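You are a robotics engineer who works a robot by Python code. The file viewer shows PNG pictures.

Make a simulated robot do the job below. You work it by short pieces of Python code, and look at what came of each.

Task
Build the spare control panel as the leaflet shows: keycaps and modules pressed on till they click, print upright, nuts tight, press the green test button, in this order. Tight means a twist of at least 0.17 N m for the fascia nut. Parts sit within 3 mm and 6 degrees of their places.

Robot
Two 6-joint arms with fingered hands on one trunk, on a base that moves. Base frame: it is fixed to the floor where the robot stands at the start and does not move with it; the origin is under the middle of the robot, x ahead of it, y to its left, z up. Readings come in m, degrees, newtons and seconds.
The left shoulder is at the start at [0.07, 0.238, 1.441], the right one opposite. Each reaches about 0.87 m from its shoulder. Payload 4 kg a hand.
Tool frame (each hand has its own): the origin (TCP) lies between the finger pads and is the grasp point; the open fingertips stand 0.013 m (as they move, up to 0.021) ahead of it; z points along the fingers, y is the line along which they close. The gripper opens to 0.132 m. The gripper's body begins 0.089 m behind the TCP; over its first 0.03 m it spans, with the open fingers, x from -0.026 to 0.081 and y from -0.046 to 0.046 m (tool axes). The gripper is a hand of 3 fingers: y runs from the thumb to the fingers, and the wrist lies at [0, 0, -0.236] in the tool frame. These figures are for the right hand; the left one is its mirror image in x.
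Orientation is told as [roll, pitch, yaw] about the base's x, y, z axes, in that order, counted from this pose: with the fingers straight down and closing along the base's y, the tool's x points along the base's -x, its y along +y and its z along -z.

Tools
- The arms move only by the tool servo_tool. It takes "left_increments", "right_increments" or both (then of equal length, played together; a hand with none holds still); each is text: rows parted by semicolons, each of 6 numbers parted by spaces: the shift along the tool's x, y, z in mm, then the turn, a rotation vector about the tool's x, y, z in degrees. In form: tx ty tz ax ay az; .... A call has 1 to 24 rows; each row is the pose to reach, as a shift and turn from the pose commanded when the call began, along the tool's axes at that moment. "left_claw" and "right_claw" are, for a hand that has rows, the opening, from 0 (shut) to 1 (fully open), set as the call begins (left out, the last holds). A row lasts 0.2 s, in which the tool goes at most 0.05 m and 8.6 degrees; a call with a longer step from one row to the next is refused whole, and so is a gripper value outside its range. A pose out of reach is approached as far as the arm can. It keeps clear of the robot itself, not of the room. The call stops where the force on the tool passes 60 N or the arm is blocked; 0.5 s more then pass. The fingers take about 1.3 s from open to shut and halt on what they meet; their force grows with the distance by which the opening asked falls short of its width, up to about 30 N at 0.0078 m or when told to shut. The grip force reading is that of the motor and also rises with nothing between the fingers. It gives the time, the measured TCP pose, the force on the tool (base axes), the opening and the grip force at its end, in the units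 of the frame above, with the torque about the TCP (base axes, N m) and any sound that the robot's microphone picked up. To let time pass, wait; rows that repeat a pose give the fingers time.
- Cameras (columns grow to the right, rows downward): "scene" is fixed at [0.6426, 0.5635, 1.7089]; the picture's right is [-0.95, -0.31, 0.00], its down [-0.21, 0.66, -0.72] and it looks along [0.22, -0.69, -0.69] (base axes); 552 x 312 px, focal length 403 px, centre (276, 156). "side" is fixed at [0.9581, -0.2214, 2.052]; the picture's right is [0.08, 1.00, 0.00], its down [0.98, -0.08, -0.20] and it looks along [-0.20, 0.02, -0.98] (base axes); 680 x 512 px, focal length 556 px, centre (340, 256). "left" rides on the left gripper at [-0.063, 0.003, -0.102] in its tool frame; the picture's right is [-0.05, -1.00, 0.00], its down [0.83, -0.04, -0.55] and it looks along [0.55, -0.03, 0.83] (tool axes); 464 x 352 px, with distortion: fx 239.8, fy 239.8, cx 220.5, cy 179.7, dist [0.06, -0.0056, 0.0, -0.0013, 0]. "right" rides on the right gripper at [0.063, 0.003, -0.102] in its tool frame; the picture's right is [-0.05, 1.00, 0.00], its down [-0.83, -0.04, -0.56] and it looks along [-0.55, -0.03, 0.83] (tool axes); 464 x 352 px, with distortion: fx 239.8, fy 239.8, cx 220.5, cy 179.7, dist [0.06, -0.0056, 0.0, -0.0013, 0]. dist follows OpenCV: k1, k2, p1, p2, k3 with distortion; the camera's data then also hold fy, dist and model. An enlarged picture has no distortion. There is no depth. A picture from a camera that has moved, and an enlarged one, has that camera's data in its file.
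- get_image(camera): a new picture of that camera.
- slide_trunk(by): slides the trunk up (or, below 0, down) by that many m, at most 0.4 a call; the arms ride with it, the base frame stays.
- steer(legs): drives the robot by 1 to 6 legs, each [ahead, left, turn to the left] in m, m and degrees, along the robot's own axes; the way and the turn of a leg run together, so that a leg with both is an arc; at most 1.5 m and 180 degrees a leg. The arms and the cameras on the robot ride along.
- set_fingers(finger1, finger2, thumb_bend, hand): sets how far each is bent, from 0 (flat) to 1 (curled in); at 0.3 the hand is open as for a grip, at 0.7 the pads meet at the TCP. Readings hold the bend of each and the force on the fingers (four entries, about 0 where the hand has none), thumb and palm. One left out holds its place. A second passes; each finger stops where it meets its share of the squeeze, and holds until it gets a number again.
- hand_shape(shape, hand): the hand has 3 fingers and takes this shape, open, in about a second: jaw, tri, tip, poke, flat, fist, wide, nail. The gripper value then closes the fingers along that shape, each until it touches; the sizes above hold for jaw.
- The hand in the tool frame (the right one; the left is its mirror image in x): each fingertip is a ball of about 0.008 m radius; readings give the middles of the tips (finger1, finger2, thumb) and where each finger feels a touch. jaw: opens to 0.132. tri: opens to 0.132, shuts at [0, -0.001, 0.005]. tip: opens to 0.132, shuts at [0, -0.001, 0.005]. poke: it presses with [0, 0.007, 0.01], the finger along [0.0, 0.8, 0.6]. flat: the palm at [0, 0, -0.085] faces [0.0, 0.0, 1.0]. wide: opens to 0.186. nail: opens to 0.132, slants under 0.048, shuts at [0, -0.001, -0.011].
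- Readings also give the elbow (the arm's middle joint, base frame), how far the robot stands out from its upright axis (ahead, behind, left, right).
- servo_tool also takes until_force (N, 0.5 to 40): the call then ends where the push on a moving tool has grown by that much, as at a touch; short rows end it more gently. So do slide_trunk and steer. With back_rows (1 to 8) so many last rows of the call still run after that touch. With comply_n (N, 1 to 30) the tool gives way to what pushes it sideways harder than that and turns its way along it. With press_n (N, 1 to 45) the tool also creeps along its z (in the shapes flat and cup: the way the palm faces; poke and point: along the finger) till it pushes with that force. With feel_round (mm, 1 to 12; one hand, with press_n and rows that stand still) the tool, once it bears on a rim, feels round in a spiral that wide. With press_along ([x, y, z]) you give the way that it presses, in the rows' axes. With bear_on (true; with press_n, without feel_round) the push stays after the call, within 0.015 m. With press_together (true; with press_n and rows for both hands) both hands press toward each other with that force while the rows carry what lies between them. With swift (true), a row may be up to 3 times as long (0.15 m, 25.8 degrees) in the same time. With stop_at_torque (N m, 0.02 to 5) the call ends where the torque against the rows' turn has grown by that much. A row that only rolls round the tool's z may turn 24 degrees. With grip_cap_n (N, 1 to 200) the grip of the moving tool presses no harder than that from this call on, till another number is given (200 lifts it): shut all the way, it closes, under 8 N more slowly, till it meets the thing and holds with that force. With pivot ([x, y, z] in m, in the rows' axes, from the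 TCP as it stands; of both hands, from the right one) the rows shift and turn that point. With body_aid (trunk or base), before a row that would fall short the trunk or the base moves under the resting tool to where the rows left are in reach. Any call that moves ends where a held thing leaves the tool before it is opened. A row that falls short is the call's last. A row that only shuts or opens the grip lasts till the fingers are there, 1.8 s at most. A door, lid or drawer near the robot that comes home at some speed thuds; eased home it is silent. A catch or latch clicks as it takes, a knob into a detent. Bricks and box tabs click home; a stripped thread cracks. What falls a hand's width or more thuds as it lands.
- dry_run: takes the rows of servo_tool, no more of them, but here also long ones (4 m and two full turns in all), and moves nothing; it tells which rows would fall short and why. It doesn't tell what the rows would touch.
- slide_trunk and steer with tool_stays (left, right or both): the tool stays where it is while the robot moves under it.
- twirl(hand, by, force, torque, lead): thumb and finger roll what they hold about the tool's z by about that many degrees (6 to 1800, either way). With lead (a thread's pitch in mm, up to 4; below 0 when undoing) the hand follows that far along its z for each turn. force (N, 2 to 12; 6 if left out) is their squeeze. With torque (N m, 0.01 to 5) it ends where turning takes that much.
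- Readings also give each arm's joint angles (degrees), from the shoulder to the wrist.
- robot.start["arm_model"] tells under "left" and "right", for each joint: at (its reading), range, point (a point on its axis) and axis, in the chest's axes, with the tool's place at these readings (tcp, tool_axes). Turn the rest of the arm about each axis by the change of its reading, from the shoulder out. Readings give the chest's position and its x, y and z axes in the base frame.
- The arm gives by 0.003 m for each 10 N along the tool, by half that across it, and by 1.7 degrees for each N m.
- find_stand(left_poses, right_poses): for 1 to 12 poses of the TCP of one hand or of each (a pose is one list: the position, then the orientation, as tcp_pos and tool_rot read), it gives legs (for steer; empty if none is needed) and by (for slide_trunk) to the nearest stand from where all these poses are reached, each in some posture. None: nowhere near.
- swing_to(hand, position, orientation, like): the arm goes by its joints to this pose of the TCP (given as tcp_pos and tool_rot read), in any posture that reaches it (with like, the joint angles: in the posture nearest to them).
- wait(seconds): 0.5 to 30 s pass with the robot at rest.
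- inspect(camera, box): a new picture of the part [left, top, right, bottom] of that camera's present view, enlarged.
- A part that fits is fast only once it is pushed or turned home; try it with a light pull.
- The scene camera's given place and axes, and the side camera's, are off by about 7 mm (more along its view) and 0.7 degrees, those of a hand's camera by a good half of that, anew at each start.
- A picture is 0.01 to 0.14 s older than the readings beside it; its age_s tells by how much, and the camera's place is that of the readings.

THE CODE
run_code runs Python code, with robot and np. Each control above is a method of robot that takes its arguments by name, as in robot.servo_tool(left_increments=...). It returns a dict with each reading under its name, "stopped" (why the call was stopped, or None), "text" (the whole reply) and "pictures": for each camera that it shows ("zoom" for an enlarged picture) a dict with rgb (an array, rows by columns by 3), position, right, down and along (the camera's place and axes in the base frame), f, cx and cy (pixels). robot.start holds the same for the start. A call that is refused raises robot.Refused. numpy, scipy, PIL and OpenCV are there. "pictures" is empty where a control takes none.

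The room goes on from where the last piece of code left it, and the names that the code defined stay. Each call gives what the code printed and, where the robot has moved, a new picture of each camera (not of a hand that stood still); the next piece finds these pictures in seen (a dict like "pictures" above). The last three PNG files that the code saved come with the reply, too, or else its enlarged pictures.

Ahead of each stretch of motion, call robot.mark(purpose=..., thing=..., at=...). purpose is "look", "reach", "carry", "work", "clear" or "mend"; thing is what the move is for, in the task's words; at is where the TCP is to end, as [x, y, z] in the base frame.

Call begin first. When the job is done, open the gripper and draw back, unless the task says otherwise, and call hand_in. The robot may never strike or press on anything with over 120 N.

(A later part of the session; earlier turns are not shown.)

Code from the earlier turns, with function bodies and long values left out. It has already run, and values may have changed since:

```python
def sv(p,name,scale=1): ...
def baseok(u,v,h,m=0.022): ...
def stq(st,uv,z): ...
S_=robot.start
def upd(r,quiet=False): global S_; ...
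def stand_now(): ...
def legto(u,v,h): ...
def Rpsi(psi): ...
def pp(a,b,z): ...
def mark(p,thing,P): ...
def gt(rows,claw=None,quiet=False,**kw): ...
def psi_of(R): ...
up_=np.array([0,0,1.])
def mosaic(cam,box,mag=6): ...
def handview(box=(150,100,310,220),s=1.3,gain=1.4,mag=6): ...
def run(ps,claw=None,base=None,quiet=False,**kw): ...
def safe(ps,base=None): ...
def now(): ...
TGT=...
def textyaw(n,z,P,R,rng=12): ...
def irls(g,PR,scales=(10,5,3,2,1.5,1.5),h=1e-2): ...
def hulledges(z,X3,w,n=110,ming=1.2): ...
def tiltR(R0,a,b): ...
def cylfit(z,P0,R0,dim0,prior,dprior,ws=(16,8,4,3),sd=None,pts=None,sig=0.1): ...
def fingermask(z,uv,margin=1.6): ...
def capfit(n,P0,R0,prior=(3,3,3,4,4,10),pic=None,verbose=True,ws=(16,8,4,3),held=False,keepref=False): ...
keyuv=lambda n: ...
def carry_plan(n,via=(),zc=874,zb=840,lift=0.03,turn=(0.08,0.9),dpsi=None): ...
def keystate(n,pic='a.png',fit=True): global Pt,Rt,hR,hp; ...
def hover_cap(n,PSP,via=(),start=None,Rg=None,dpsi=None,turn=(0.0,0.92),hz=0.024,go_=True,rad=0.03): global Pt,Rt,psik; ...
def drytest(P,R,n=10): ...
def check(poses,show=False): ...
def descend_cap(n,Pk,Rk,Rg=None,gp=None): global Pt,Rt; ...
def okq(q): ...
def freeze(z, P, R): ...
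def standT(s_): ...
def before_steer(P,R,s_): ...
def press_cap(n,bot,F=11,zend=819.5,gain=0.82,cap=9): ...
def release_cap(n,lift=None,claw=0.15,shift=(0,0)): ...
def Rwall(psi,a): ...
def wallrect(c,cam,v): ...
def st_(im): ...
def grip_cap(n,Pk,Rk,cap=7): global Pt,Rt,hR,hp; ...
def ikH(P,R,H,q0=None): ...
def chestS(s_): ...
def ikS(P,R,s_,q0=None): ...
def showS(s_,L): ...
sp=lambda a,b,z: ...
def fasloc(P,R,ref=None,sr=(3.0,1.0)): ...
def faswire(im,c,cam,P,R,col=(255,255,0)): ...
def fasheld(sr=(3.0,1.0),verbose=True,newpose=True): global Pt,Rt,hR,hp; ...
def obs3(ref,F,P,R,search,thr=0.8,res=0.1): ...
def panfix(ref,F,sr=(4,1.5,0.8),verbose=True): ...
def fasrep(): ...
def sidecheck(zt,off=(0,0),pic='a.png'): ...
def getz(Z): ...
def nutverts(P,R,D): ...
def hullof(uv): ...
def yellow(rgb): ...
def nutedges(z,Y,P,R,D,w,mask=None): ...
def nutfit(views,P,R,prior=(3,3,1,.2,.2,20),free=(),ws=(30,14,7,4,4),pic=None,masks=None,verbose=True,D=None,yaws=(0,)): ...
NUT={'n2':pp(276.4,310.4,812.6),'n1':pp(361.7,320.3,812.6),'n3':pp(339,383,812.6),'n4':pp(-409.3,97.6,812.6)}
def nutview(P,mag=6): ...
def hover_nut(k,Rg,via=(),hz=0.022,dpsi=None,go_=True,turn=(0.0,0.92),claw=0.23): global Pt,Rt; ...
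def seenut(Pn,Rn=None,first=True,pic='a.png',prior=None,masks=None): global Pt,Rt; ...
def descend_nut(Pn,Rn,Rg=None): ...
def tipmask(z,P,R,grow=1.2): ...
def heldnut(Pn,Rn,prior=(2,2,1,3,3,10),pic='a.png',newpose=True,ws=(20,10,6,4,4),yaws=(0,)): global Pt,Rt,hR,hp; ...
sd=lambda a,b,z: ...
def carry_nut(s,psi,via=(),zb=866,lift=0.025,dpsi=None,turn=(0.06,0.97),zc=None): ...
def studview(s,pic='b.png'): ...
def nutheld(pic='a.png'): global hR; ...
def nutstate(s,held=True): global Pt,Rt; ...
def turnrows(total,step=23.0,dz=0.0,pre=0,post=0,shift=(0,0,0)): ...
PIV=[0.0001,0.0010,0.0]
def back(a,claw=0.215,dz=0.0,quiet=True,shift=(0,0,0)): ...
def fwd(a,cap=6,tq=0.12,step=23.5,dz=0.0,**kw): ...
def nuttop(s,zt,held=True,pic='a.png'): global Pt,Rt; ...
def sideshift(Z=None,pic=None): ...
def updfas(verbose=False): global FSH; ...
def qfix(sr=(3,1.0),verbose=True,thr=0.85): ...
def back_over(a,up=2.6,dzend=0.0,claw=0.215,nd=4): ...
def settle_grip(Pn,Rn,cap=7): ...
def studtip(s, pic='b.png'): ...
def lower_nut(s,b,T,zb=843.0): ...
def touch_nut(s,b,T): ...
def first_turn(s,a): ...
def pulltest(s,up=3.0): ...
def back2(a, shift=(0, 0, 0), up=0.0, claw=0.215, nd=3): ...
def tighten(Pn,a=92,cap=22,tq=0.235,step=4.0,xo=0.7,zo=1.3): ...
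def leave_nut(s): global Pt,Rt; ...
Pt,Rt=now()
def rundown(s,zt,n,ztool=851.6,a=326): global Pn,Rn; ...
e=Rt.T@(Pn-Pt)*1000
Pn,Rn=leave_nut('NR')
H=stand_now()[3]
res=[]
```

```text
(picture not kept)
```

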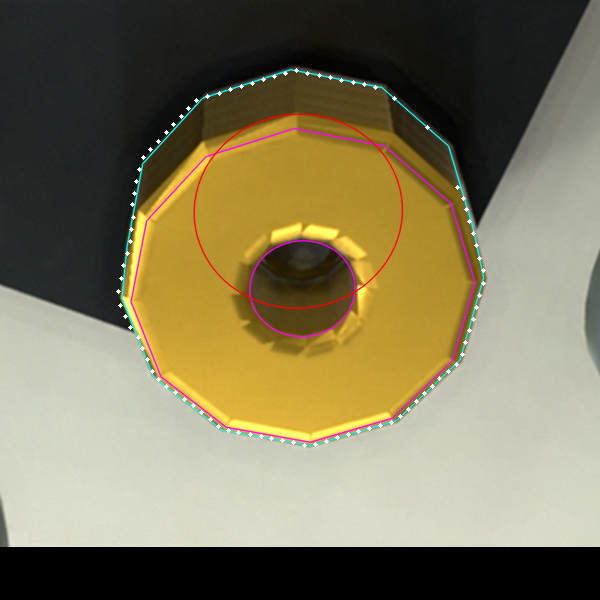

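```python
ST4=(0.025,-0.372,74.8)
s0=stand_now(); print(all(baseok(*[s0[i]+(ST4[i]-s0[i])*f for i in range(3)],m=0.04) for f in np.linspace(0,1,9)), legto(*ST4))
mark('reach','fascia nut',NUT['n4']+up_*0.024)
r=upd(robot.steer(legs=[legto(*ST4)])); print(stand_now())
Pt,Rt=now()
_=hover_nut('n4',Rpsi(-8),via=[pp(-385,88,882)],dpsi=(-8-psi_of(Rt))%360,go_=False,turn=(0,0.9))
```

```text
True [0.3069831919469041, 0.08357444945003004, -0.017481354737498123]
t 574.3 stop None | pan [-231.1  -65.2  875.7] rpy [0.1, 0.4] psi 204.2 F [-0.7, -0.1, -0.4] T [-0.01, 0.0, 0.02] w 0.0305 gf 0.0 q [-16.6, -3.5, 0.0, 112.6, -3.6, -95.5, 138.9] H 1.4263
(np.float64(0.0257410328250458), np.float64(-0.3678094805760834), np.float64(74.71748135473749), 1.4263)
[(-238, -61, 875), (-246, -53, 876), (-255, -44, 876), (-263, -35, 876), (-272, -27, 877), (-280, -18, 877), (-289, -9, 878), (-297, -1, 878), (-306, 8, 878), (-315, 17, 879), (-323, 25, 879), (-332, 34, 880), (-340, 43, 880), (-349, 51, 880), (-357, 60, 881), (-366, 69, 881), (-375, 77, 880), (-383, 84, 875), (-391, 90, 867), (-399, 94, 853), (-407, 97, 836), (-407, 97, 836)]
rows 22 ik err 0.0000 qmin [-15.  -3.   0.  52.  -3. -97. -14.] qmax [ 27.  12.   0. 111.  11. -80. 136.] qend [ 27.  11.   0.  52.  10. -80. -14.]
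at 574 s; pictures: scene, right, left, side
```

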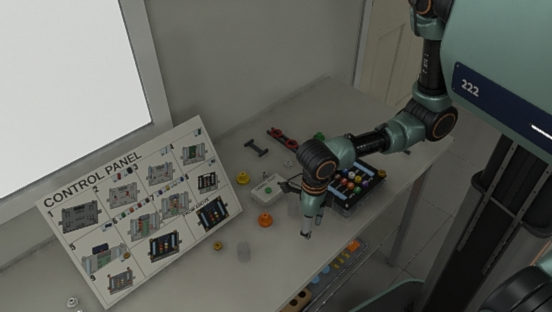

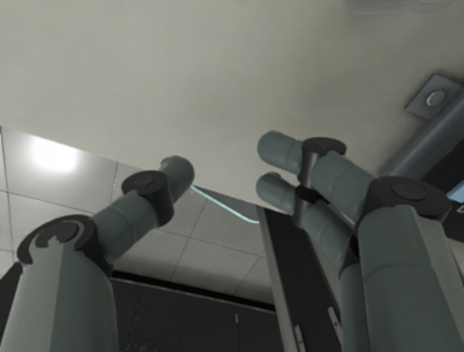

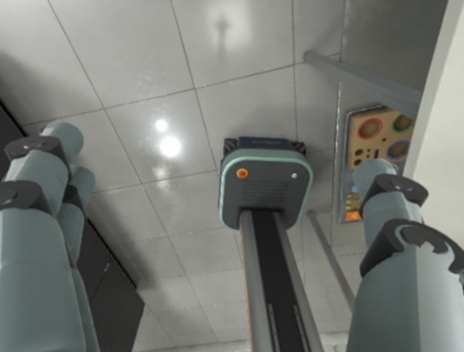

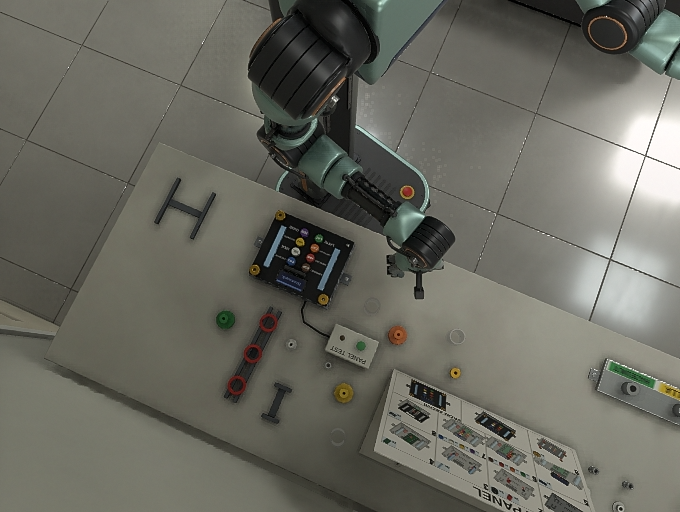

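```python
if hover_nut('n4',Rpsi(-8),via=[pp(-385,88,882)],dpsi=(-8-psi_of(Rt))%360,turn=(0,0.9),hz=0.024):
    Pn,Rn=seenut(NUT['n4'])
```

```text
[(-238, -61, 875), (-246, -53, 876), (-255, -44, 876), (-263, -36, 876), (-272, -27, 877), (-280, -18, 877), (-289, -10, 878), (-297, -1, 878), (-306, 8, 878), (-314, 16, 879), (-323, 25, 879), (-331, 33, 880), (-340, 42, 880), (-348, 51, 880), (-357, 59, 881), (-365, 68, 881), (-374, 76, 880), (-382, 83, 876), (-390, 89, 868), (-399, 94, 855), (-407, 97, 838), (-407, 97, 838)]
rows 22 ik err 0.0000 qmin [-15.  -3.   0.  53.  -3. -97. -14.] qmax [ 27.  12.   0. 111.  11. -80. 136.] qend [ 27.  11.   0.  53.  10. -80. -14.]
t 579.1 stop None | pan [-404.9   97.4  840.9] rpy [0.2, 0.2] psi -8.0 F [-0.1, -0.1, 0.0] T [0.01, -0.01, 0.0] w 0.0305 gf 0.1 q [24.8, 10.8, 0.0, 56.4, 10.1, -81.4, -13.5] H 1.4264
   extra {"right joints allow a turn about the tool's z of": [180.0, -150.0]}
nut [ 0.99  0.06 -1.38 -0.02  0.06  2.41] +- [0.05 0.02 0.1  0.19 0.2  0.37] in 82/93 top [-411.6    97.75  813.98] {}
in tool [-0.79  4.52 26.64] tool [-407.1   96.4  840.6]
at 579 s; pictures: scene, right, side, z.png, a.png
```

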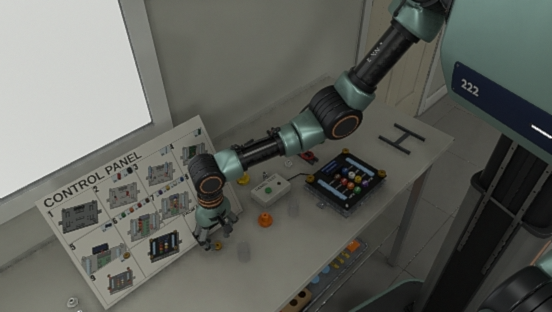

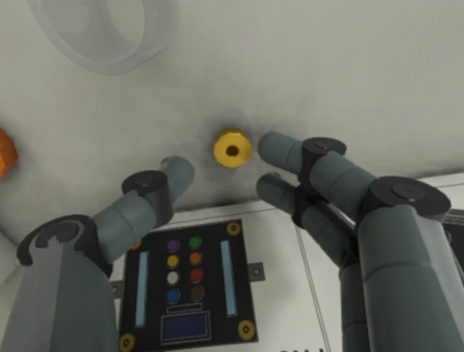

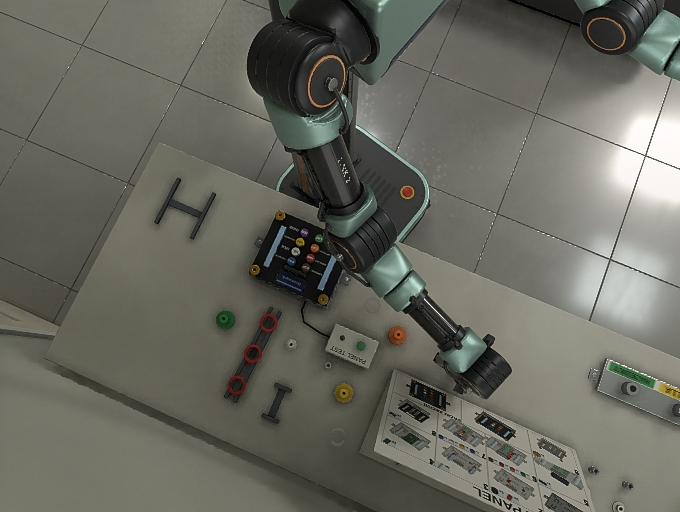

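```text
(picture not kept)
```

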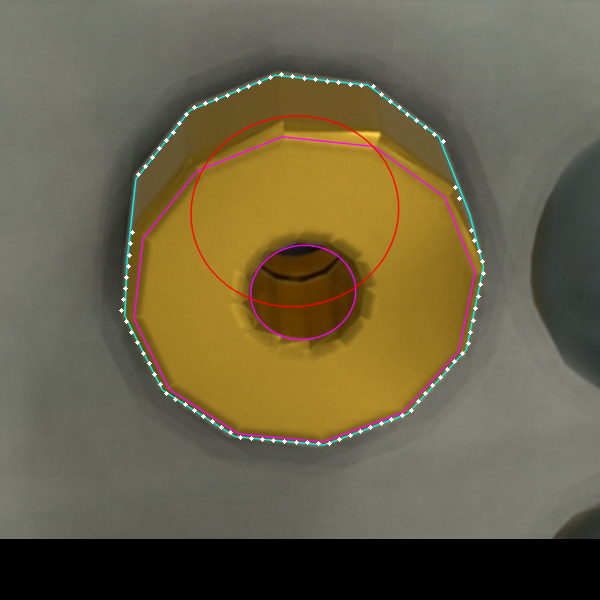

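```python
GPn=np.array([0.0,2.0,1.4])/1000
Pn,Rn=descend_nut(Pn,Rn)
GPn=np.array([0.0,2.0,1.5])/1000
Pn,Rn=settle_grip(Pn,Rn)
Pt,Rt=now()
q0=ikS(sd(-83,-68,852),Rpsi(0),stand_now())[0]; print(np.round(q0)); psiN=q0[6]+161; print(psiN)
ps=carry_nut('NL',psiN,via=[pp(-385,85,878),pp(-230,-30,880)],zb=864,lift=0.035)
print(safe(ps))
```

```text
t 581.0 stop None | pan [-407.2   99.8  814.4] rpy [0.2, 0.2] psi -8.0 F [-1.1, -0.9, -0.4] T [0.02, 0.03, -0.01] w 0.0305 gf 0.0 q [27.5, 10.3, 0.0, 47.6, 9.6, -75.3, -14.7] H 1.4264
   extra {"right joints allow a turn about the tool's z of": [180.0, -150.0]}
nut [-0.56 -0.03  1.21 -0.03  0.03  0.32] +- [0.04 0.02 0.08 0.18 0.19 0.33] in 97/104 top [-410.68   98.23  812.77] {}
in tool [1.61 1.99 1.26] tool [-408.5   99.6  814. ]
nut [ -0.49   0.02   0.95  -0.02   0.02 -10.14] +- [0.05 0.02 0.08 0.18 0.18 0.33] in 95/103 top [-410.46   97.41  811.82] {}
in tool [-0.24  2.09  2.37] tool [-408.4   96.9  814.2]
nut [ 0.26  0.02 -0.15 -0.05  0.02  0.06] +- [0.05 0.02 0.08 0.19 0.18 0.33] in 98/104 top [-410.49   97.41  811.97] {}
in tool [0.38 2.09 1.81] tool [-408.4   97.5  813.8]
t 583.8 stop None | pan [-406.1   97.1  816.2] rpy [0.3, 0.2] psi -8.1 F [0.1, 0.6, -0.1] T [0.0, 0.02, -0.05] w 0.0136 gf 6.7 q [27.2, 10.1, 0.0, 48.1, 9.5, -75.5, -14.5] H 1.4264
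   extra {'left_mean force': [0.06, 0.03, 0.08], 'right_mean force': [-0.06, 0.18, 0.18], 'right_touch': [[0.0073, 0.0103, 0.0045], [-0.0069, 0.0097, 0.0049], [0.0002, -0.0085, 0.0044]], "right joints allow a turn about the tool's z of": [180.0, -150.0]}
[[0.0116, 0.0153, 0.005], [-0.0121, 0.0151, 0.0048], [0.0, -0.0147, 0.004]] [3.2, 3.0, 0.0, 0.1, 6.0, 0.2]
nut [-0.39  0.68 -0.62  0.61  0.02 -1.23] +- [0.11 0.08 0.29 1.06 0.74 0.61] in 53/56 top [-411.29   97.68  814.09] {}
in tool [0.06 2.8  1.19] axis in tool [-0.1  -0.75]
[-42.   8.   0. 123.   6. -80. -11.]
149.7089501069318
[(-408, 96, 835), (-403, 94, 855), (-392, 88, 869), (-377, 79, 876), (-362, 68, 878), (-347, 57, 878), (-332, 46, 879), (-317, 35, 879), (-303, 24, 879), (-288, 13, 879), (-273, 2, 879), (-258, -9, 880), (-242, -20, 880), (-226, -29, 880), (-209, -35, 880), (-191, -40, 879), (-173, -45, 879), (-155, -49, 879), (-137, -54, 878), (-119, -59, 878), (-101, -63, 878), (-85, -67, 877), (-85, -67, 877)]
rows 23 ik err 0.0000 qmin [ -43.    6.    0.   52.    6.  -97. -160.] qmax [ 27.  12.   0. 127.  11. -79. -14.] qend [ -43.    9.    0.  127.    7.  -84. -160.]
True
at 584 s; pictures: scene, right, side, z.png, a.png
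```

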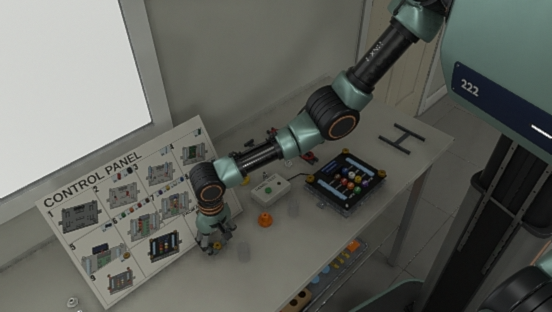

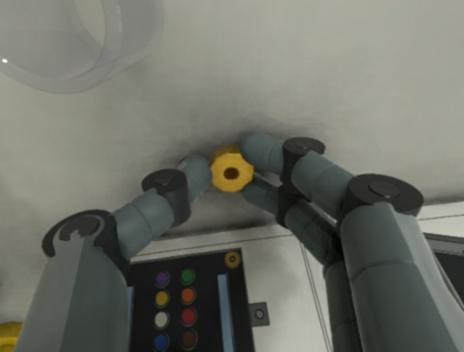

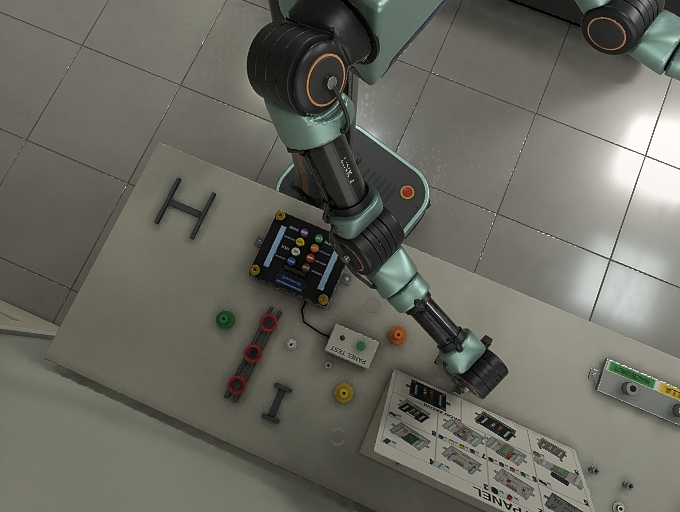

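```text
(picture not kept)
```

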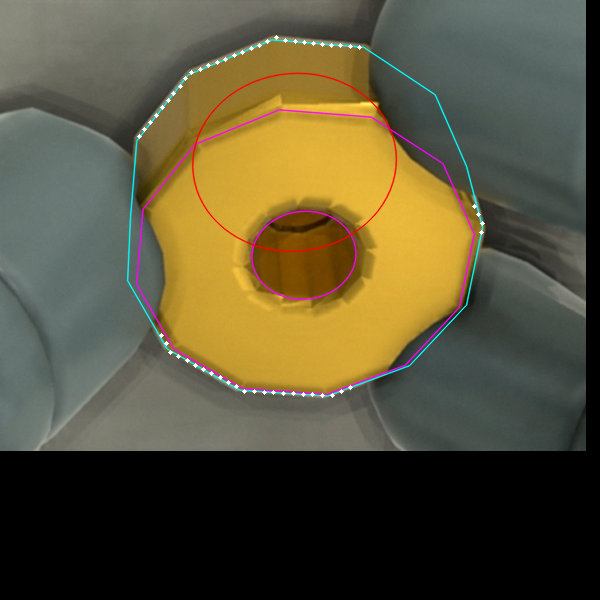

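```python
mark('carry','fascia nut',ps[-1][0]); r=run(ps)
Pt,Rt=qfix(sr=(5,2,1))
b,T=nutstate('NL'); print([m[4] for m in qfix.ob]); off=studtip('NL')
if len(qfix.ob)>=6 and np.abs(b[:2]-T).max()<6 and np.abs(off).max()<0.6:
    b,T=lower_nut('NL',b,T,zb=843.2)
```

```text
t 589.2 stop None | pan [-83.7 -65.7 878.2] rpy [0.2, 0.4] psi 149.7 F [-0.6, -0.1, 0.2] T [0.01, -0.03, 0.01] w 0.0136 gf 7.3 q [-43.2, 9.3, 0.0, 127.9, 6.6, -84.4, -159.5] H 1.4265
   extra {'right_touch': [[0.0065, 0.0095, 0.0048], [-0.0058, 0.0101, 0.0059], [-0.0001, -0.0075, 0.004]], "right joints allow a turn about the tool's z of": [330.0, -10.0]}
pnp [-0.61  0.08 -0.03] [-0.08 -0.02 -0.09] n 7 med 0.013 out 0 tool [-86.08 -66.77 877.63] psi 149.76
pnp [-0.61  0.08 -0.02] [-0.08 -0.02 -0.09] n 7 med 0.012 out 0 tool [-86.08 -66.77 877.63] psi 149.76
nut [-0.06  0.08  0.26 -0.11 -1.21  1.3 ] +- [0.07 0.05 0.19 0.56 0.66 0.47] in 55/56 top [-83.59 -68.21 876.18] {}
in tool [0.01 2.88 1.45] axis in tool [-1.19 -2.36]
hub bottom off [-0.95  0.21] z 864.09 lean [-2.5  0.3] tool lean [0.15 0.15]
[(-52, -30), (-44, -30), (-36, -30), (-52, -54), (-44, -54), (-36, -54), (-18, -54.7)]
stud seen at [0.15 0.05]
t 590.6 stop None | pan [-82.6 -68.4 856.4] rpy [0.2, 0.4] psi 149.7 F [-0.3, 0.1, -0.3] T [0.04, -0.02, -0.02] w 0.0136 gf 7.8 q [-42.5, 7.9, 0.0, 123.7, 5.7, -81.0, -160.7] H 1.4265
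   extra {'right_touch': [[0.0066, 0.0101, 0.0048], [-0.0076, 0.0099, 0.0053], [0.0005, -0.0073, 0.0032]], "right joints allow a turn about the tool's z of": [330.0, -10.0]}
pnp [-0.27 -0.52  0.53] [-0.08 -0.02 -0.12] n 7 med 0.015 out 0 tool [-85.07 -67.81 856.25] psi 149.77
nut [-0.04 -0.01  0.03 -0.13 -1.18 -0.04] +- [0.07 0.05 0.19 0.57 0.66 0.45] in 56/57 top [-82.6  -69.28 854.77] {}
in tool [-0.03  2.87  1.49] axis in tool [-1.17 -2.36]
hub bottom off [ 0.04 -0.86] z 842.68 lean [-2.5  0.3] tool lean [0.13 0.15]
at 591 s; pictures: scene, right, side, b.png, z.png, a.png
```

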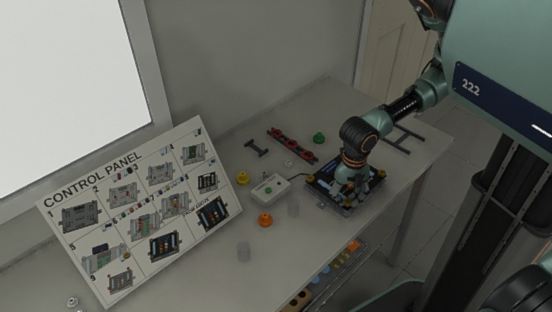

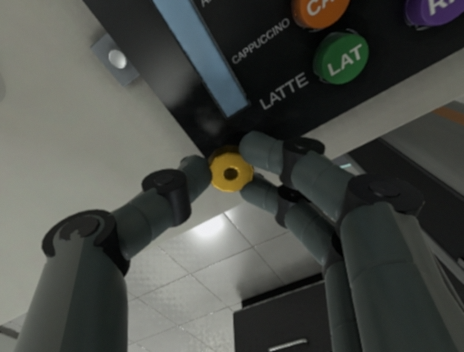

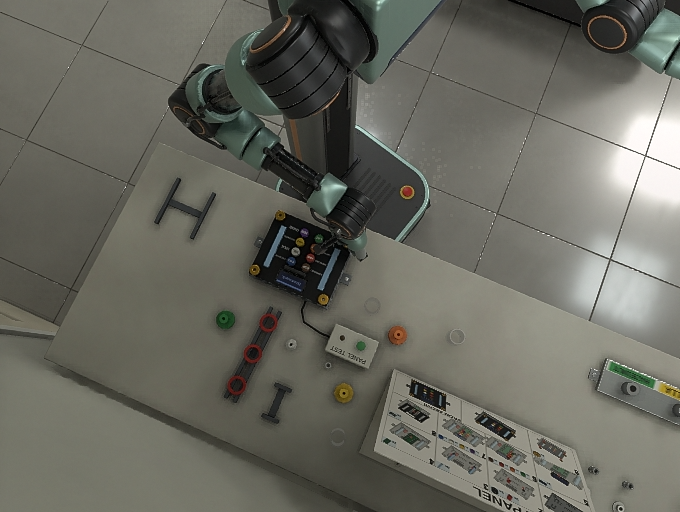

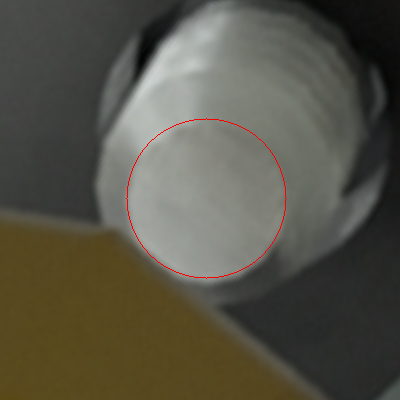

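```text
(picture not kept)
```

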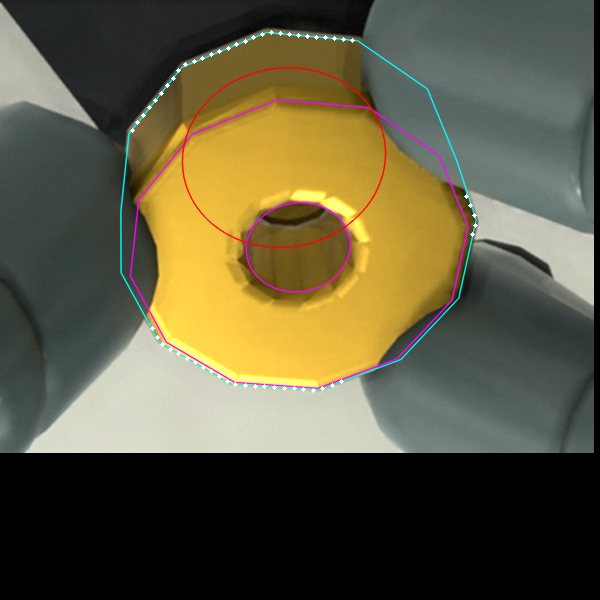

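```python
b,T=touch_nut('NL',b,T+np.array([0.1,0.05]))
if np.abs(b[:2]-T).max()<0.6 and b[2]<840.4:
    Pn,Rn=first_turn('NL',325)
```

```text
t 592.3 stop stopped in row 6 (right hand): the force on the tool changed by as much as was asked; the commanded pose now lies on the row's line, as far along as the tool got | pan [-83.8 -65.9 854.4] rpy [0.3, 0.3] psi 149.7 F [-1.5, 1.9, 0.0] T [-0.01, 0.0, 0.03] w 0.0135 gf 6.4 q [-42.3, 8.3, 0.0, 123.0, 6.1, -80.6, -160.5] H 1.4265
   extra {'right_touch': [[0.0074, 0.0098, 0.0053], [-0.0065, 0.0112, 0.0052], [-0.0004, -0.0077, 0.0034]], "right joints allow a turn about the tool's z of": [330.0, -10.0], 'stopped in row 6 (right hand)': "the force on the tool changed by as much as was asked; the commanded pose now lies on the row's line, as far along as the tool got"}
pnp [-0.38  0.22 -0.29] [-0.07 -0.04 -0.08] n 7 med 0.015 out 0 tool [-85.24 -66.79 853.15] psi 149.71
nut [-0.45  0.02  0.27 -0.64 -0.88  0.32] +- [0.1  0.08 0.27 0.94 0.8  0.57] in 51/51 top [-82.95 -68.68 851.4 ] {}
in tool [-0.48  2.92  1.76] axis in tool [-0.82 -1.88]
hub bottom off [-0.18 -0.28] z 839.30 lean [-1.9  0.2] tool lean [ 0.19 -0.01]
t 596.8 stop None | pan [-82.9 -66.1 851.7] rpy [0.2, -0.2] psi 184.4 F [-1.4, 0.4, 2.2] T [0.02, 0.0, 0.03] w 0.0138 gf 6.7 q [-42.1, 8.0, 0.0, 122.6, 6.1, -80.4, 164.4] H 1.4265
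   extra {'right_touch': [[0.0067, 0.0101, 0.0052], [-0.0071, 0.0102, 0.0044], [0.0007, -0.0078, 0.0032]], "right joints allow a turn about the tool's z of": [0.0, -330.0]}
step 23.0
[[0.0114, 0.0137, 0.0046], [-0.0118, 0.0134, 0.0049], [0.0, -0.0147, 0.004]] [4.5, 5.1, 0.0, 0.0, 6.3, 0.0]
nut top z 850.43 off [ 0.18 -0.43] yaw 13.2 | tool z 851.15 nut in tool [-0.62  2.66  0.73] n 11
at 597 s; pictures: scene, right, side, z.png, a.png
```

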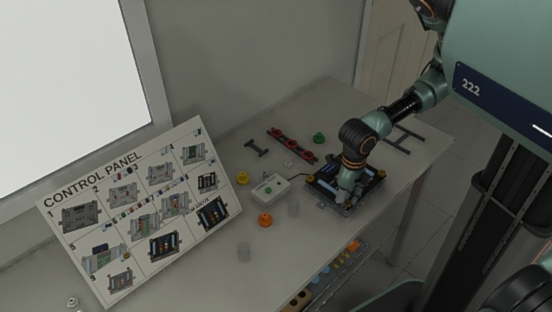

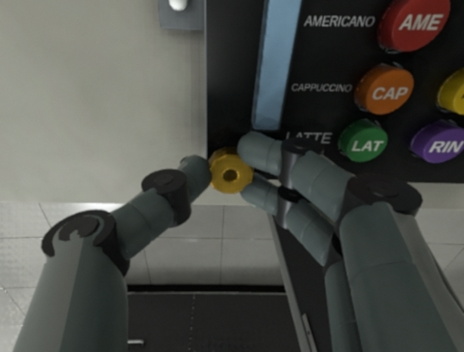

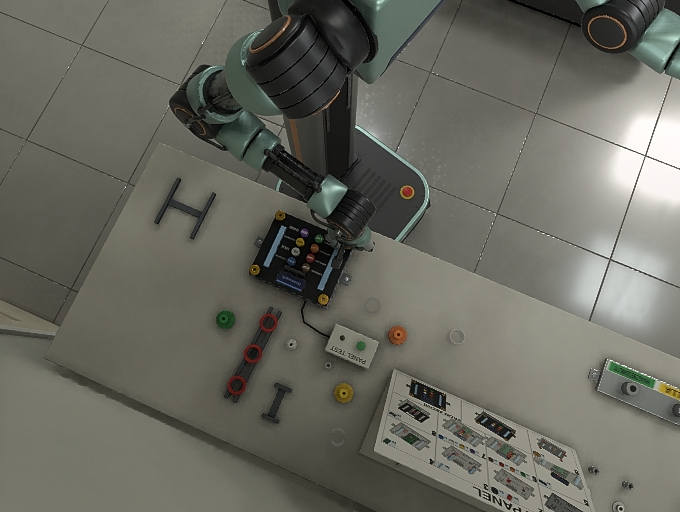

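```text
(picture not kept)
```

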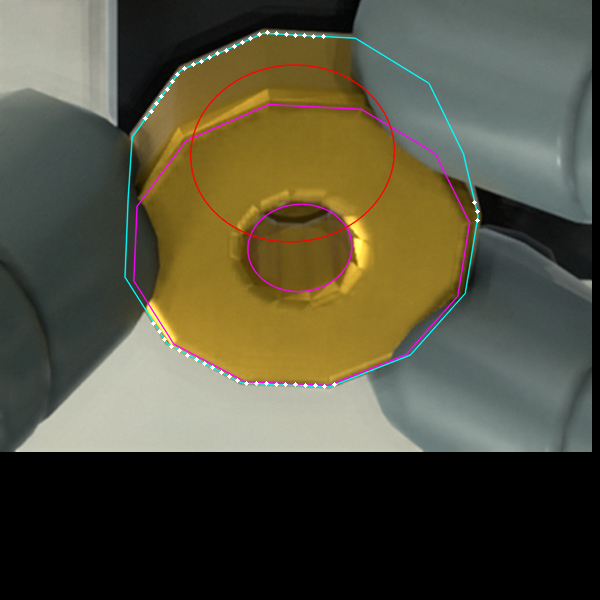

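```python
ok=rundown('NL',850.6,3)
```

```text
back  z 851.3 q7 -162 F [0.8, 0.0, -0.1] None
fwd   t 605.6 z 850.8 q7 164 F [0.1, 0.3, 0.1] T [-0.03, 0.03, 0.02] w 0.0124 gf 5.5 None None
nut top z 849.90 off [ 0.21 -0.26] yaw 1.3 | tool z 850.69 nut in tool [-0.19  2.23  0.79] n 11
back  z 851.9 q7 -162 F [0.0, 0.0, -0.3] None
fwd   t 615.1 z 851.1 q7 164 F [1.0, 1.0, -0.8] T [0.05, 0.02, 0.03] w 0.0147 gf 5.9 None None
nut top z 848.86 off [ 0.18 -0.32] yaw 12.1 | tool z 851.07 nut in tool [-0.09  2.2   2.22] n 11
back  z 852.9 q7 -162 F [-0.4, 0.0, -0.7] None
fwd   t 624.2 z 851.8 q7 164 F [0.2, 2.7, -0.3] T [0.02, 0.0, 0.0] w 0.0122 gf 5.6 None None
nut top z 847.78 off [ 0.16 -0.43] yaw 25.5 | tool z 851.60 nut in tool [-0.57  2.32  3.82] n 11
at 624 s; pictures: scene, side, z.png, a.png
```

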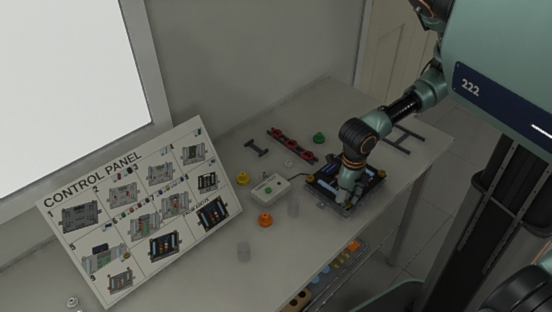

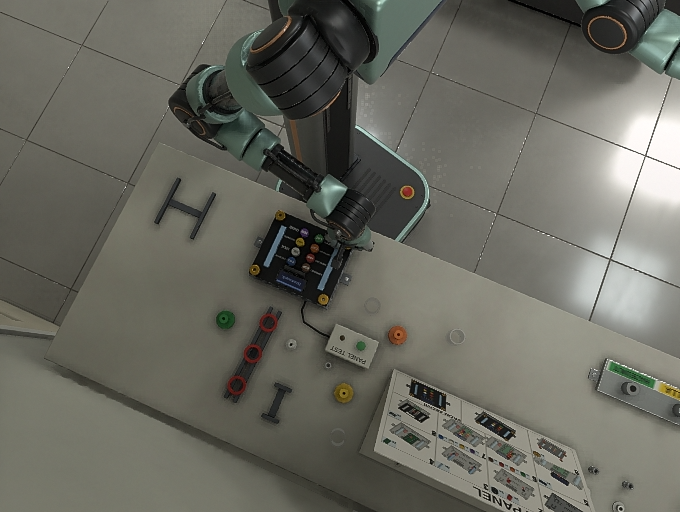

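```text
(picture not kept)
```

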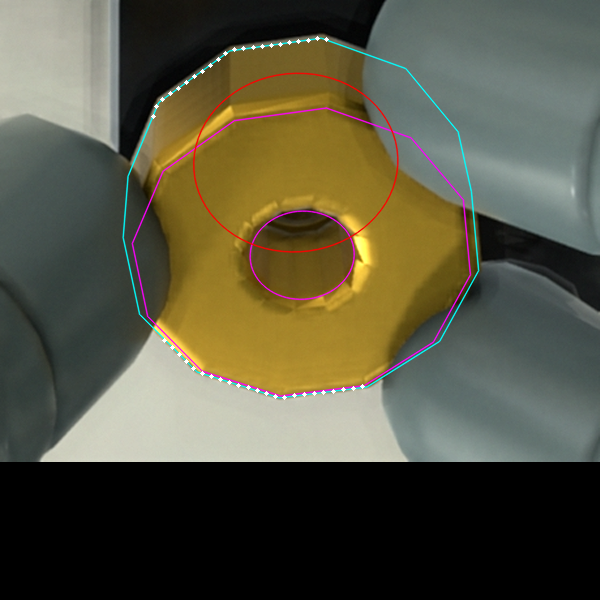

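```python
r=back2(326,shift=(-0.3,0.4,1.0),up=0.3)
r=fwd(268,tq=0.075); Pn,Rn=nuttop('NL',847.4); print(psi_of(Rt))
q7=S_['right_joint angles'][6]
r=back2(q7+22,shift=(0,0,float(np.clip(Pt[2]*1000-849.2,0,2.8))),up=0.8,nd=3)
Pn,Rn=nuttop('NL',847.4,pic='b.png'); print(psi_of(Rt))
```

```text
back  z 849.5 q7 -162 F [-0.3, 0.2, -0.4] None
fwd   t 632.8 z 851.1 q7 100 F [1.0, 4.1, 0.1] T [0.02, -0.04, 0.03] w 0.0131 gf 6.6 None stopped in row 13 (right hand): the torque grew by the amount asked; the commanded pose is now the measured one
nut top z 847.37 off [ 0.29 -0.  ] yaw 3.5 | tool z 850.78 nut in tool [-1.35  2.76  3.41] n 8
-111.77678832040966
back  z 850.6 q7 -22 F [-0.2, -0.4, -0.3] None
nut top z 847.44 off [0.13 0.07] yaw 3.6 | tool z 849.76 nut in tool [-0.8   0.12  2.32] n 11
10.824662445409245
at 635 s; pictures: scene, right, side, a.png, z.png, b.png
```

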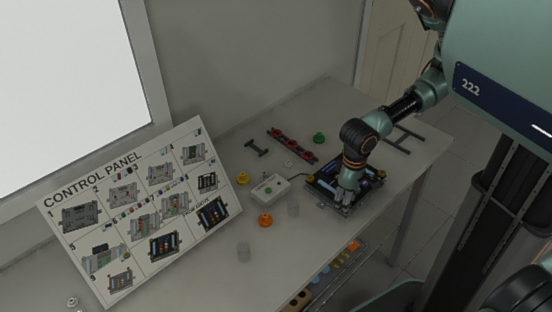

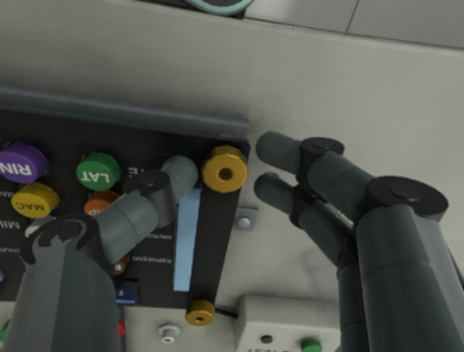

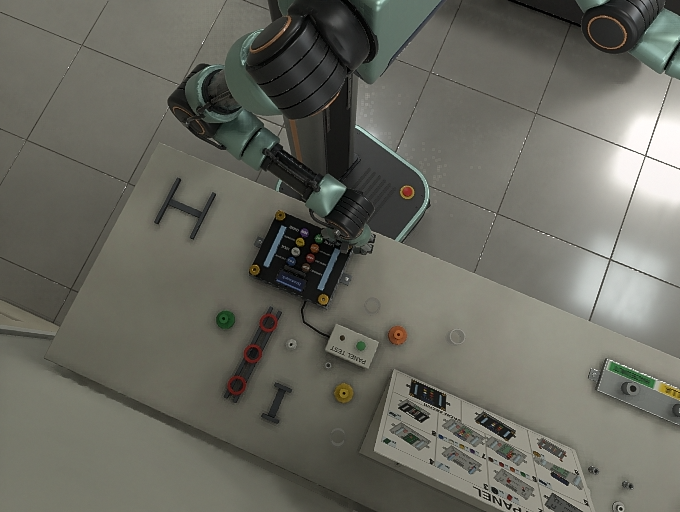

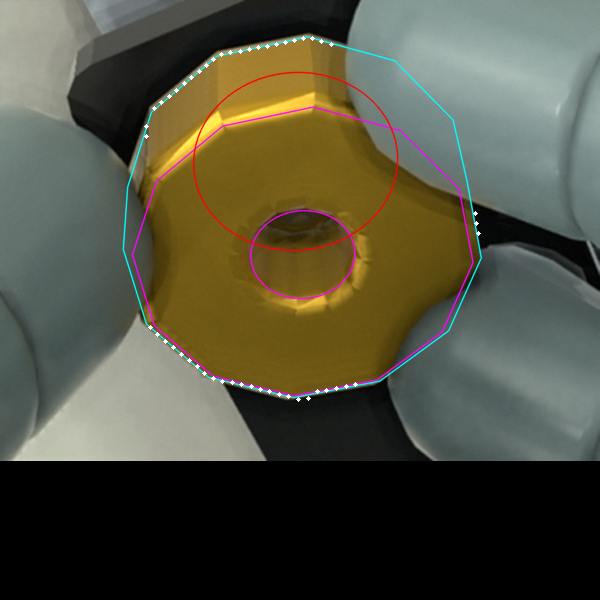

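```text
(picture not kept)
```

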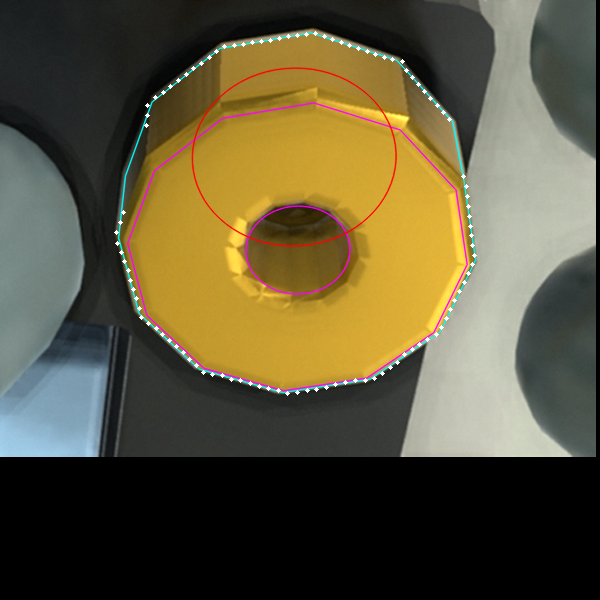

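```python
def tighten(Pn,a=92,cap=22,tq=0.235,step=4.0,xo=0.7,zo=1.3):
    e=Rt.T@(Pn-Pt)*1000; sh=(float(np.clip(e[0]-xo,-1.4,1.4)),float(np.clip((e[1]-1.3)*0.8,-1,1)),float(np.clip(e[2]-zo,0,0.8))); pv=[(e[0]-sh[0])/1000,(e[1]-sh[1])/1000,0.0]
    n=min(23,int(round(a/step))); rows=[(*sh,0,0,0)]+[(*sh,0,0,a*(i+1)/n) for i in range(n)]
    q0=S_['right_joint angles'][6]; r=gt(rows,pivot=[float(x) for x in pv],stop_at_torque=tq,quiet=True,claw=0,grip_cap_n=cap)
    print('tight t %.1f turned %.1f F'%(r['t'],r['right_joint angles'][6]-q0),r['right_ft_force'],'T',r['right_wrist_torque'],'w',r['right_grip_width'],'gf',r['right_finger_force'],r['right_finger forces'],r['right_fingertips'],r.get('heard'),r['stopped']); return r
y0=psi_of(Rn)%30
r=tighten(Pn,a=68,step=3.5,zo=1.7)
Pn,Rn=nuttop('NL',847.4); print('nut turned mod 30: %.1f'%((y0-psi_of(Rn))%30),psi_of(Rt),S_['right_touch'])
```

```text
tight t 637.9 turned 20.7 F [-1.3, 1.0, -0.9] T [0.01, 0.02, 0.16] w 0.0 gf 22.5 [0.0, 0.1, 0.0, 0.0, 0.2, 0.0] [[0.011, 0.0151, 0.0085], [-0.0118, 0.0133, 0.0074], [-0.0004, -0.0171, 0.0076]] None stopped in row 8 (right hand): the torque grew by the amount asked; the commanded pose is now the measured one
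nut top z 847.80 off [ 0.03 -0.02] yaw 3.5 | tool z 850.78 nut in tool [0.92 1.22 2.97] n 16
Traceback (most recent call last):
  File "code282", line 9, in <module>
    Pn,Rn=nuttop('NL',847.4); print('nut turned mod 30: %.1f'%((y0-psi_of(Rn))%30),psi_of(Rt),S_['right_touch'])
                                                                                              ~~^^^^^^^^^^^^^^^
KeyError: 'right_touch'
at 638 s; pictures: scene, right, side, z.png, a.png
```

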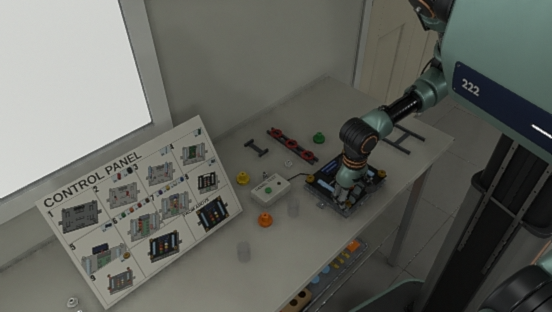

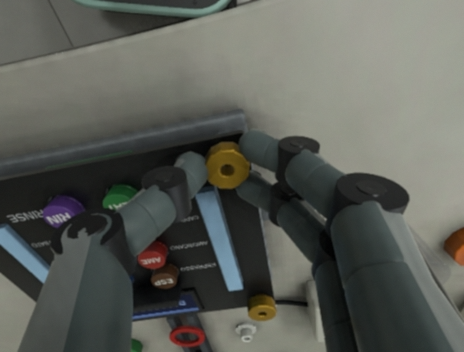

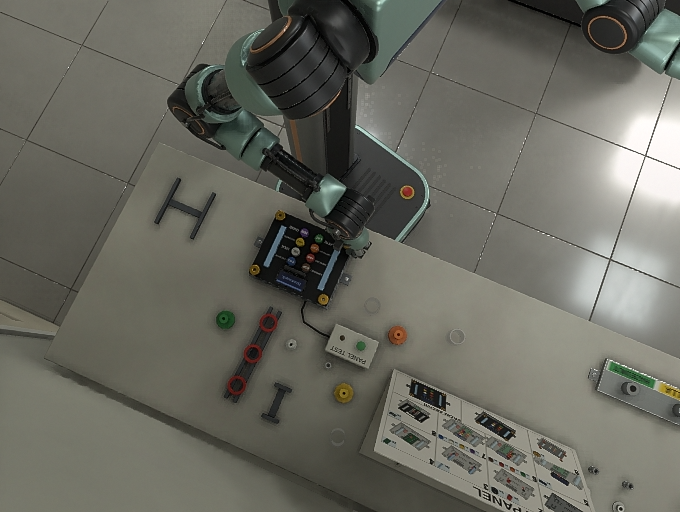

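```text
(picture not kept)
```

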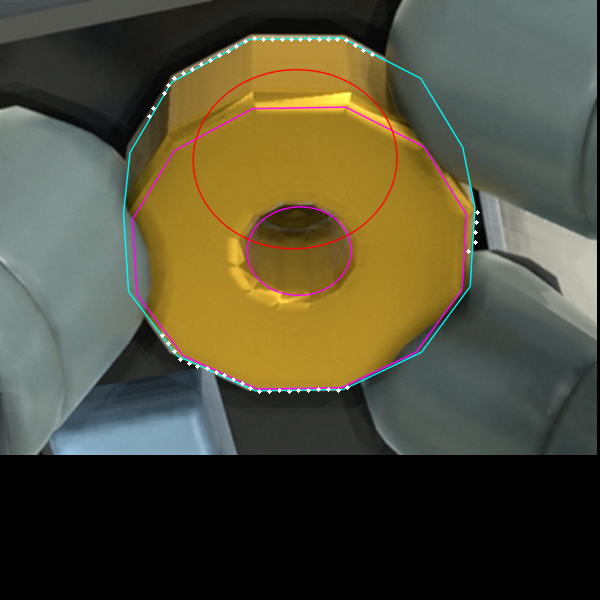

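```python
print(r['text'])
sv(handview((140,100,330,260),0.9,1.6),'a.png')
zz=mosaic('scene',[330,180,365,215],6); sv(np.clip(zz['rgb']*2.0,0,255).astype(np.uint8),'b.png',4)
```

```text
t: 637.9
left_tcp_pos: [0.6403, 0.5086, 1.0704]
left_tool_rot: [0.1, 0.1, 46.7]
left_ft_force: [0.5, -0.3, 0.1]
left_wrist_torque: [0.03, 0.01, 0.01]
left_grip_width: 0.1318
left_finger_force: 0.2
left_shape: jaw
left_bend: [0.3, 0.3, 0.3]
left_finger forces: [0.0, 0.0, 0.0, 0.0, 0.1, 0.0]
left_fingertips: [[-0.0114, 0.0749, 0.0047], [0.0125, 0.0747, 0.0046], [0.0001, -0.0748, 0.004]]
left_joint angles: [52.5, 0.0, 0.0, 52.6, -0.1, -105.1, 90.0]
left_elbow: [0.4227, 0.2786, 1.2558]
right_tcp_pos: [0.6792, -0.1791, 0.8508]
right_tool_rot: [-0.2, 0.0, -37.6]
right_ft_force: [-1.3, 1.0, -0.9]
right_wrist_torque: [0.01, 0.02, 0.16]
right_grip_width: 0.0
right_finger_force: 22.5
right_shape: tip
right_bend: [0.65, 0.66, 0.68]
right_finger forces: [0.0, 0.1, 0.0, 0.0, 0.2, 0.0]
right_fingertips: [[0.011, 0.0151, 0.0085], [-0.0118, 0.0133, 0.0074], [-0.0004, -0.0171, 0.0076]]
right_joint angles: [-42.8, 8.2, 0.0, 122.8, 6.0, -79.9, -1.2]
right_elbow: [0.4846, -0.4153, 1.1737]
right joints allow a turn about the tool's z of: [170.0, -170.0]
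trunk travel left (down, up): [-0.872, 0.068]
robot x, y, heading: [0.3645, -0.133, 46.9]
stands out: [0.745, 0.259, 0.321, 0.337]
chest position: [0.3666, -0.1289, 1.4264]
chest axes: [[0.6859, 0.7277, -0.0021], [-0.7277, 0.6859, 0.0], [0.0014, 0.0016, 1.0]]
stopped in row 8 (right hand): the torque grew by the amount asked; the commanded pose is now the measured one
at 638 s; pictures: a.png, b.png
```

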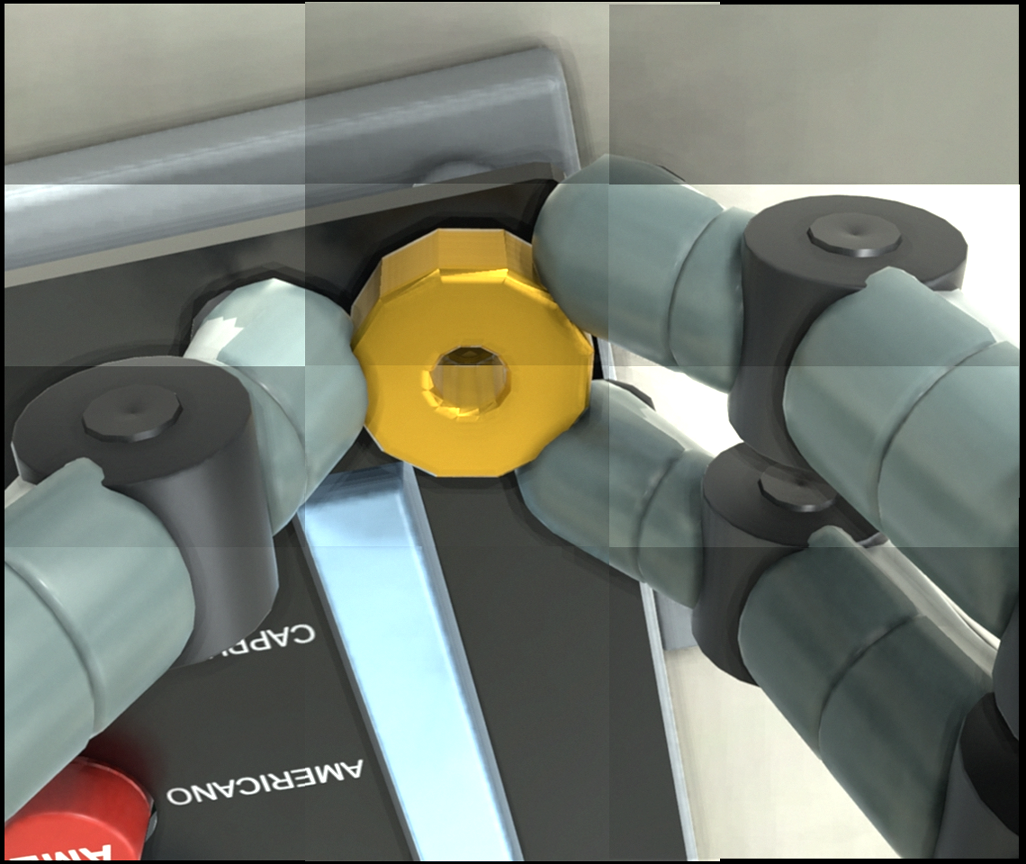

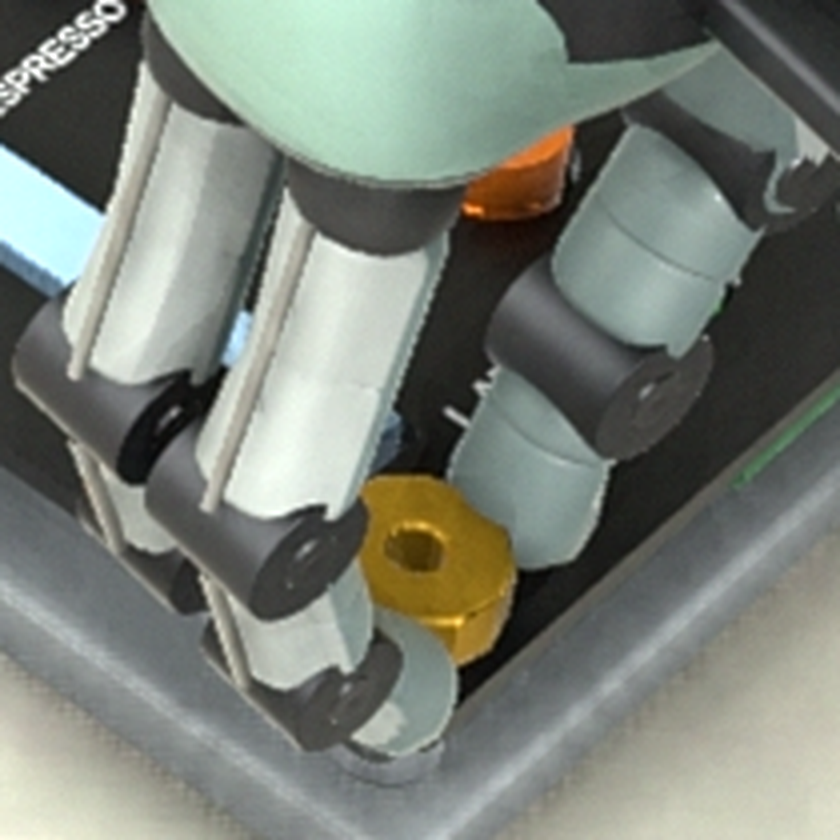

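```python
r=upd(robot.wait(seconds=0.5),quiet=True)
print({k:r[k] for k in r if k.startswith('right_') and 'elbow' not in k})
```

```text
{'right_tcp_pos': [0.6789, -0.1795, 0.8506], 'right_tool_rot': [-0.2, 0.0, -37.6], 'right_ft_force': [-0.7, 0.8, -0.9], 'right_mean force': [-0.97, 1.58, -1.41], 'right_wrist_torque': [0.05, 0.02, 0.08], 'right_grip_width': 0.0, 'right_finger_force': 22.4, 'right_shape': 'tip', 'right_bend': [0.67, 0.68, 0.69], 'right_finger forces': [17.4, 15.4, 0.0, 0.0, 26.6, 0.1], 'right_fingertips': [[0.0121, 0.0121, 0.0068], [-0.012, 0.0106, 0.0081], [-0.0007, -0.0151, 0.006]], 'right_touch': [[0.0078, 0.0086, 0.0064], [-0.008, 0.0072, 0.0065], [0.0, -0.0082, 0.0058]], 'right_joint angles': [-42.9, 8.2, 0.0, 122.8, 6.0, -79.7, -1.1]}
at 638 s; pictures: scene, side
```

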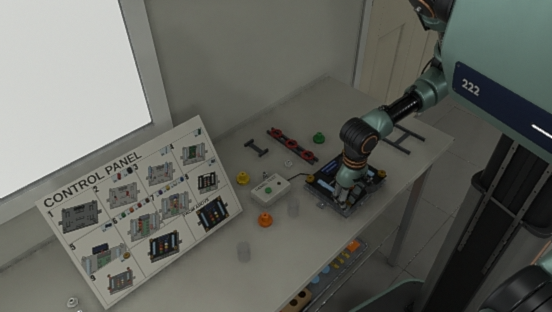

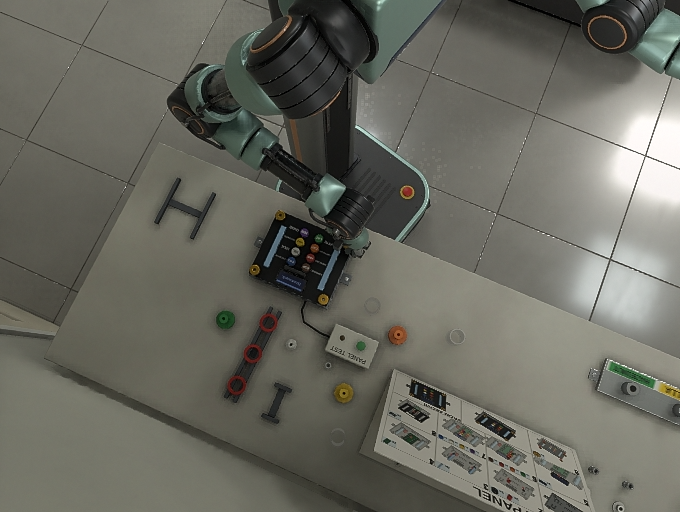

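```python
mark('mend','fascia nut',Pt-up_*0.0015)
r=gt([(0,0,0,0,0,0),(0,0,0.5,0,0,-6),(0,0,1.2,0,0,-16),(0,0,1.6,0,0,-22)],claw=0.215,pivot=PIV,quiet=True,grip_cap_n=7)
print(r['right_ft_force'],r['right_fingertips'],r.get('right_touch'),r['right_grip_width'])
Pn,Rn=nuttop('NL',847.4,pic='b.png'); print(psi_of(Rt))
```

```text
[-0.8, -0.3, 0.0] [[0.0124, 0.0231, 0.005], [-0.0118, 0.0232, 0.0063], [-0.0002, -0.0234, 0.0045]] None 0.0271
nut top z 847.44 off [0.11 0.05] yaw 2.8 | tool z 849.61 nut in tool [0.99 1.12 2.17] n 12
11.925859681033216
at 641 s; pictures: scene, right, side, z.png, b.png
```

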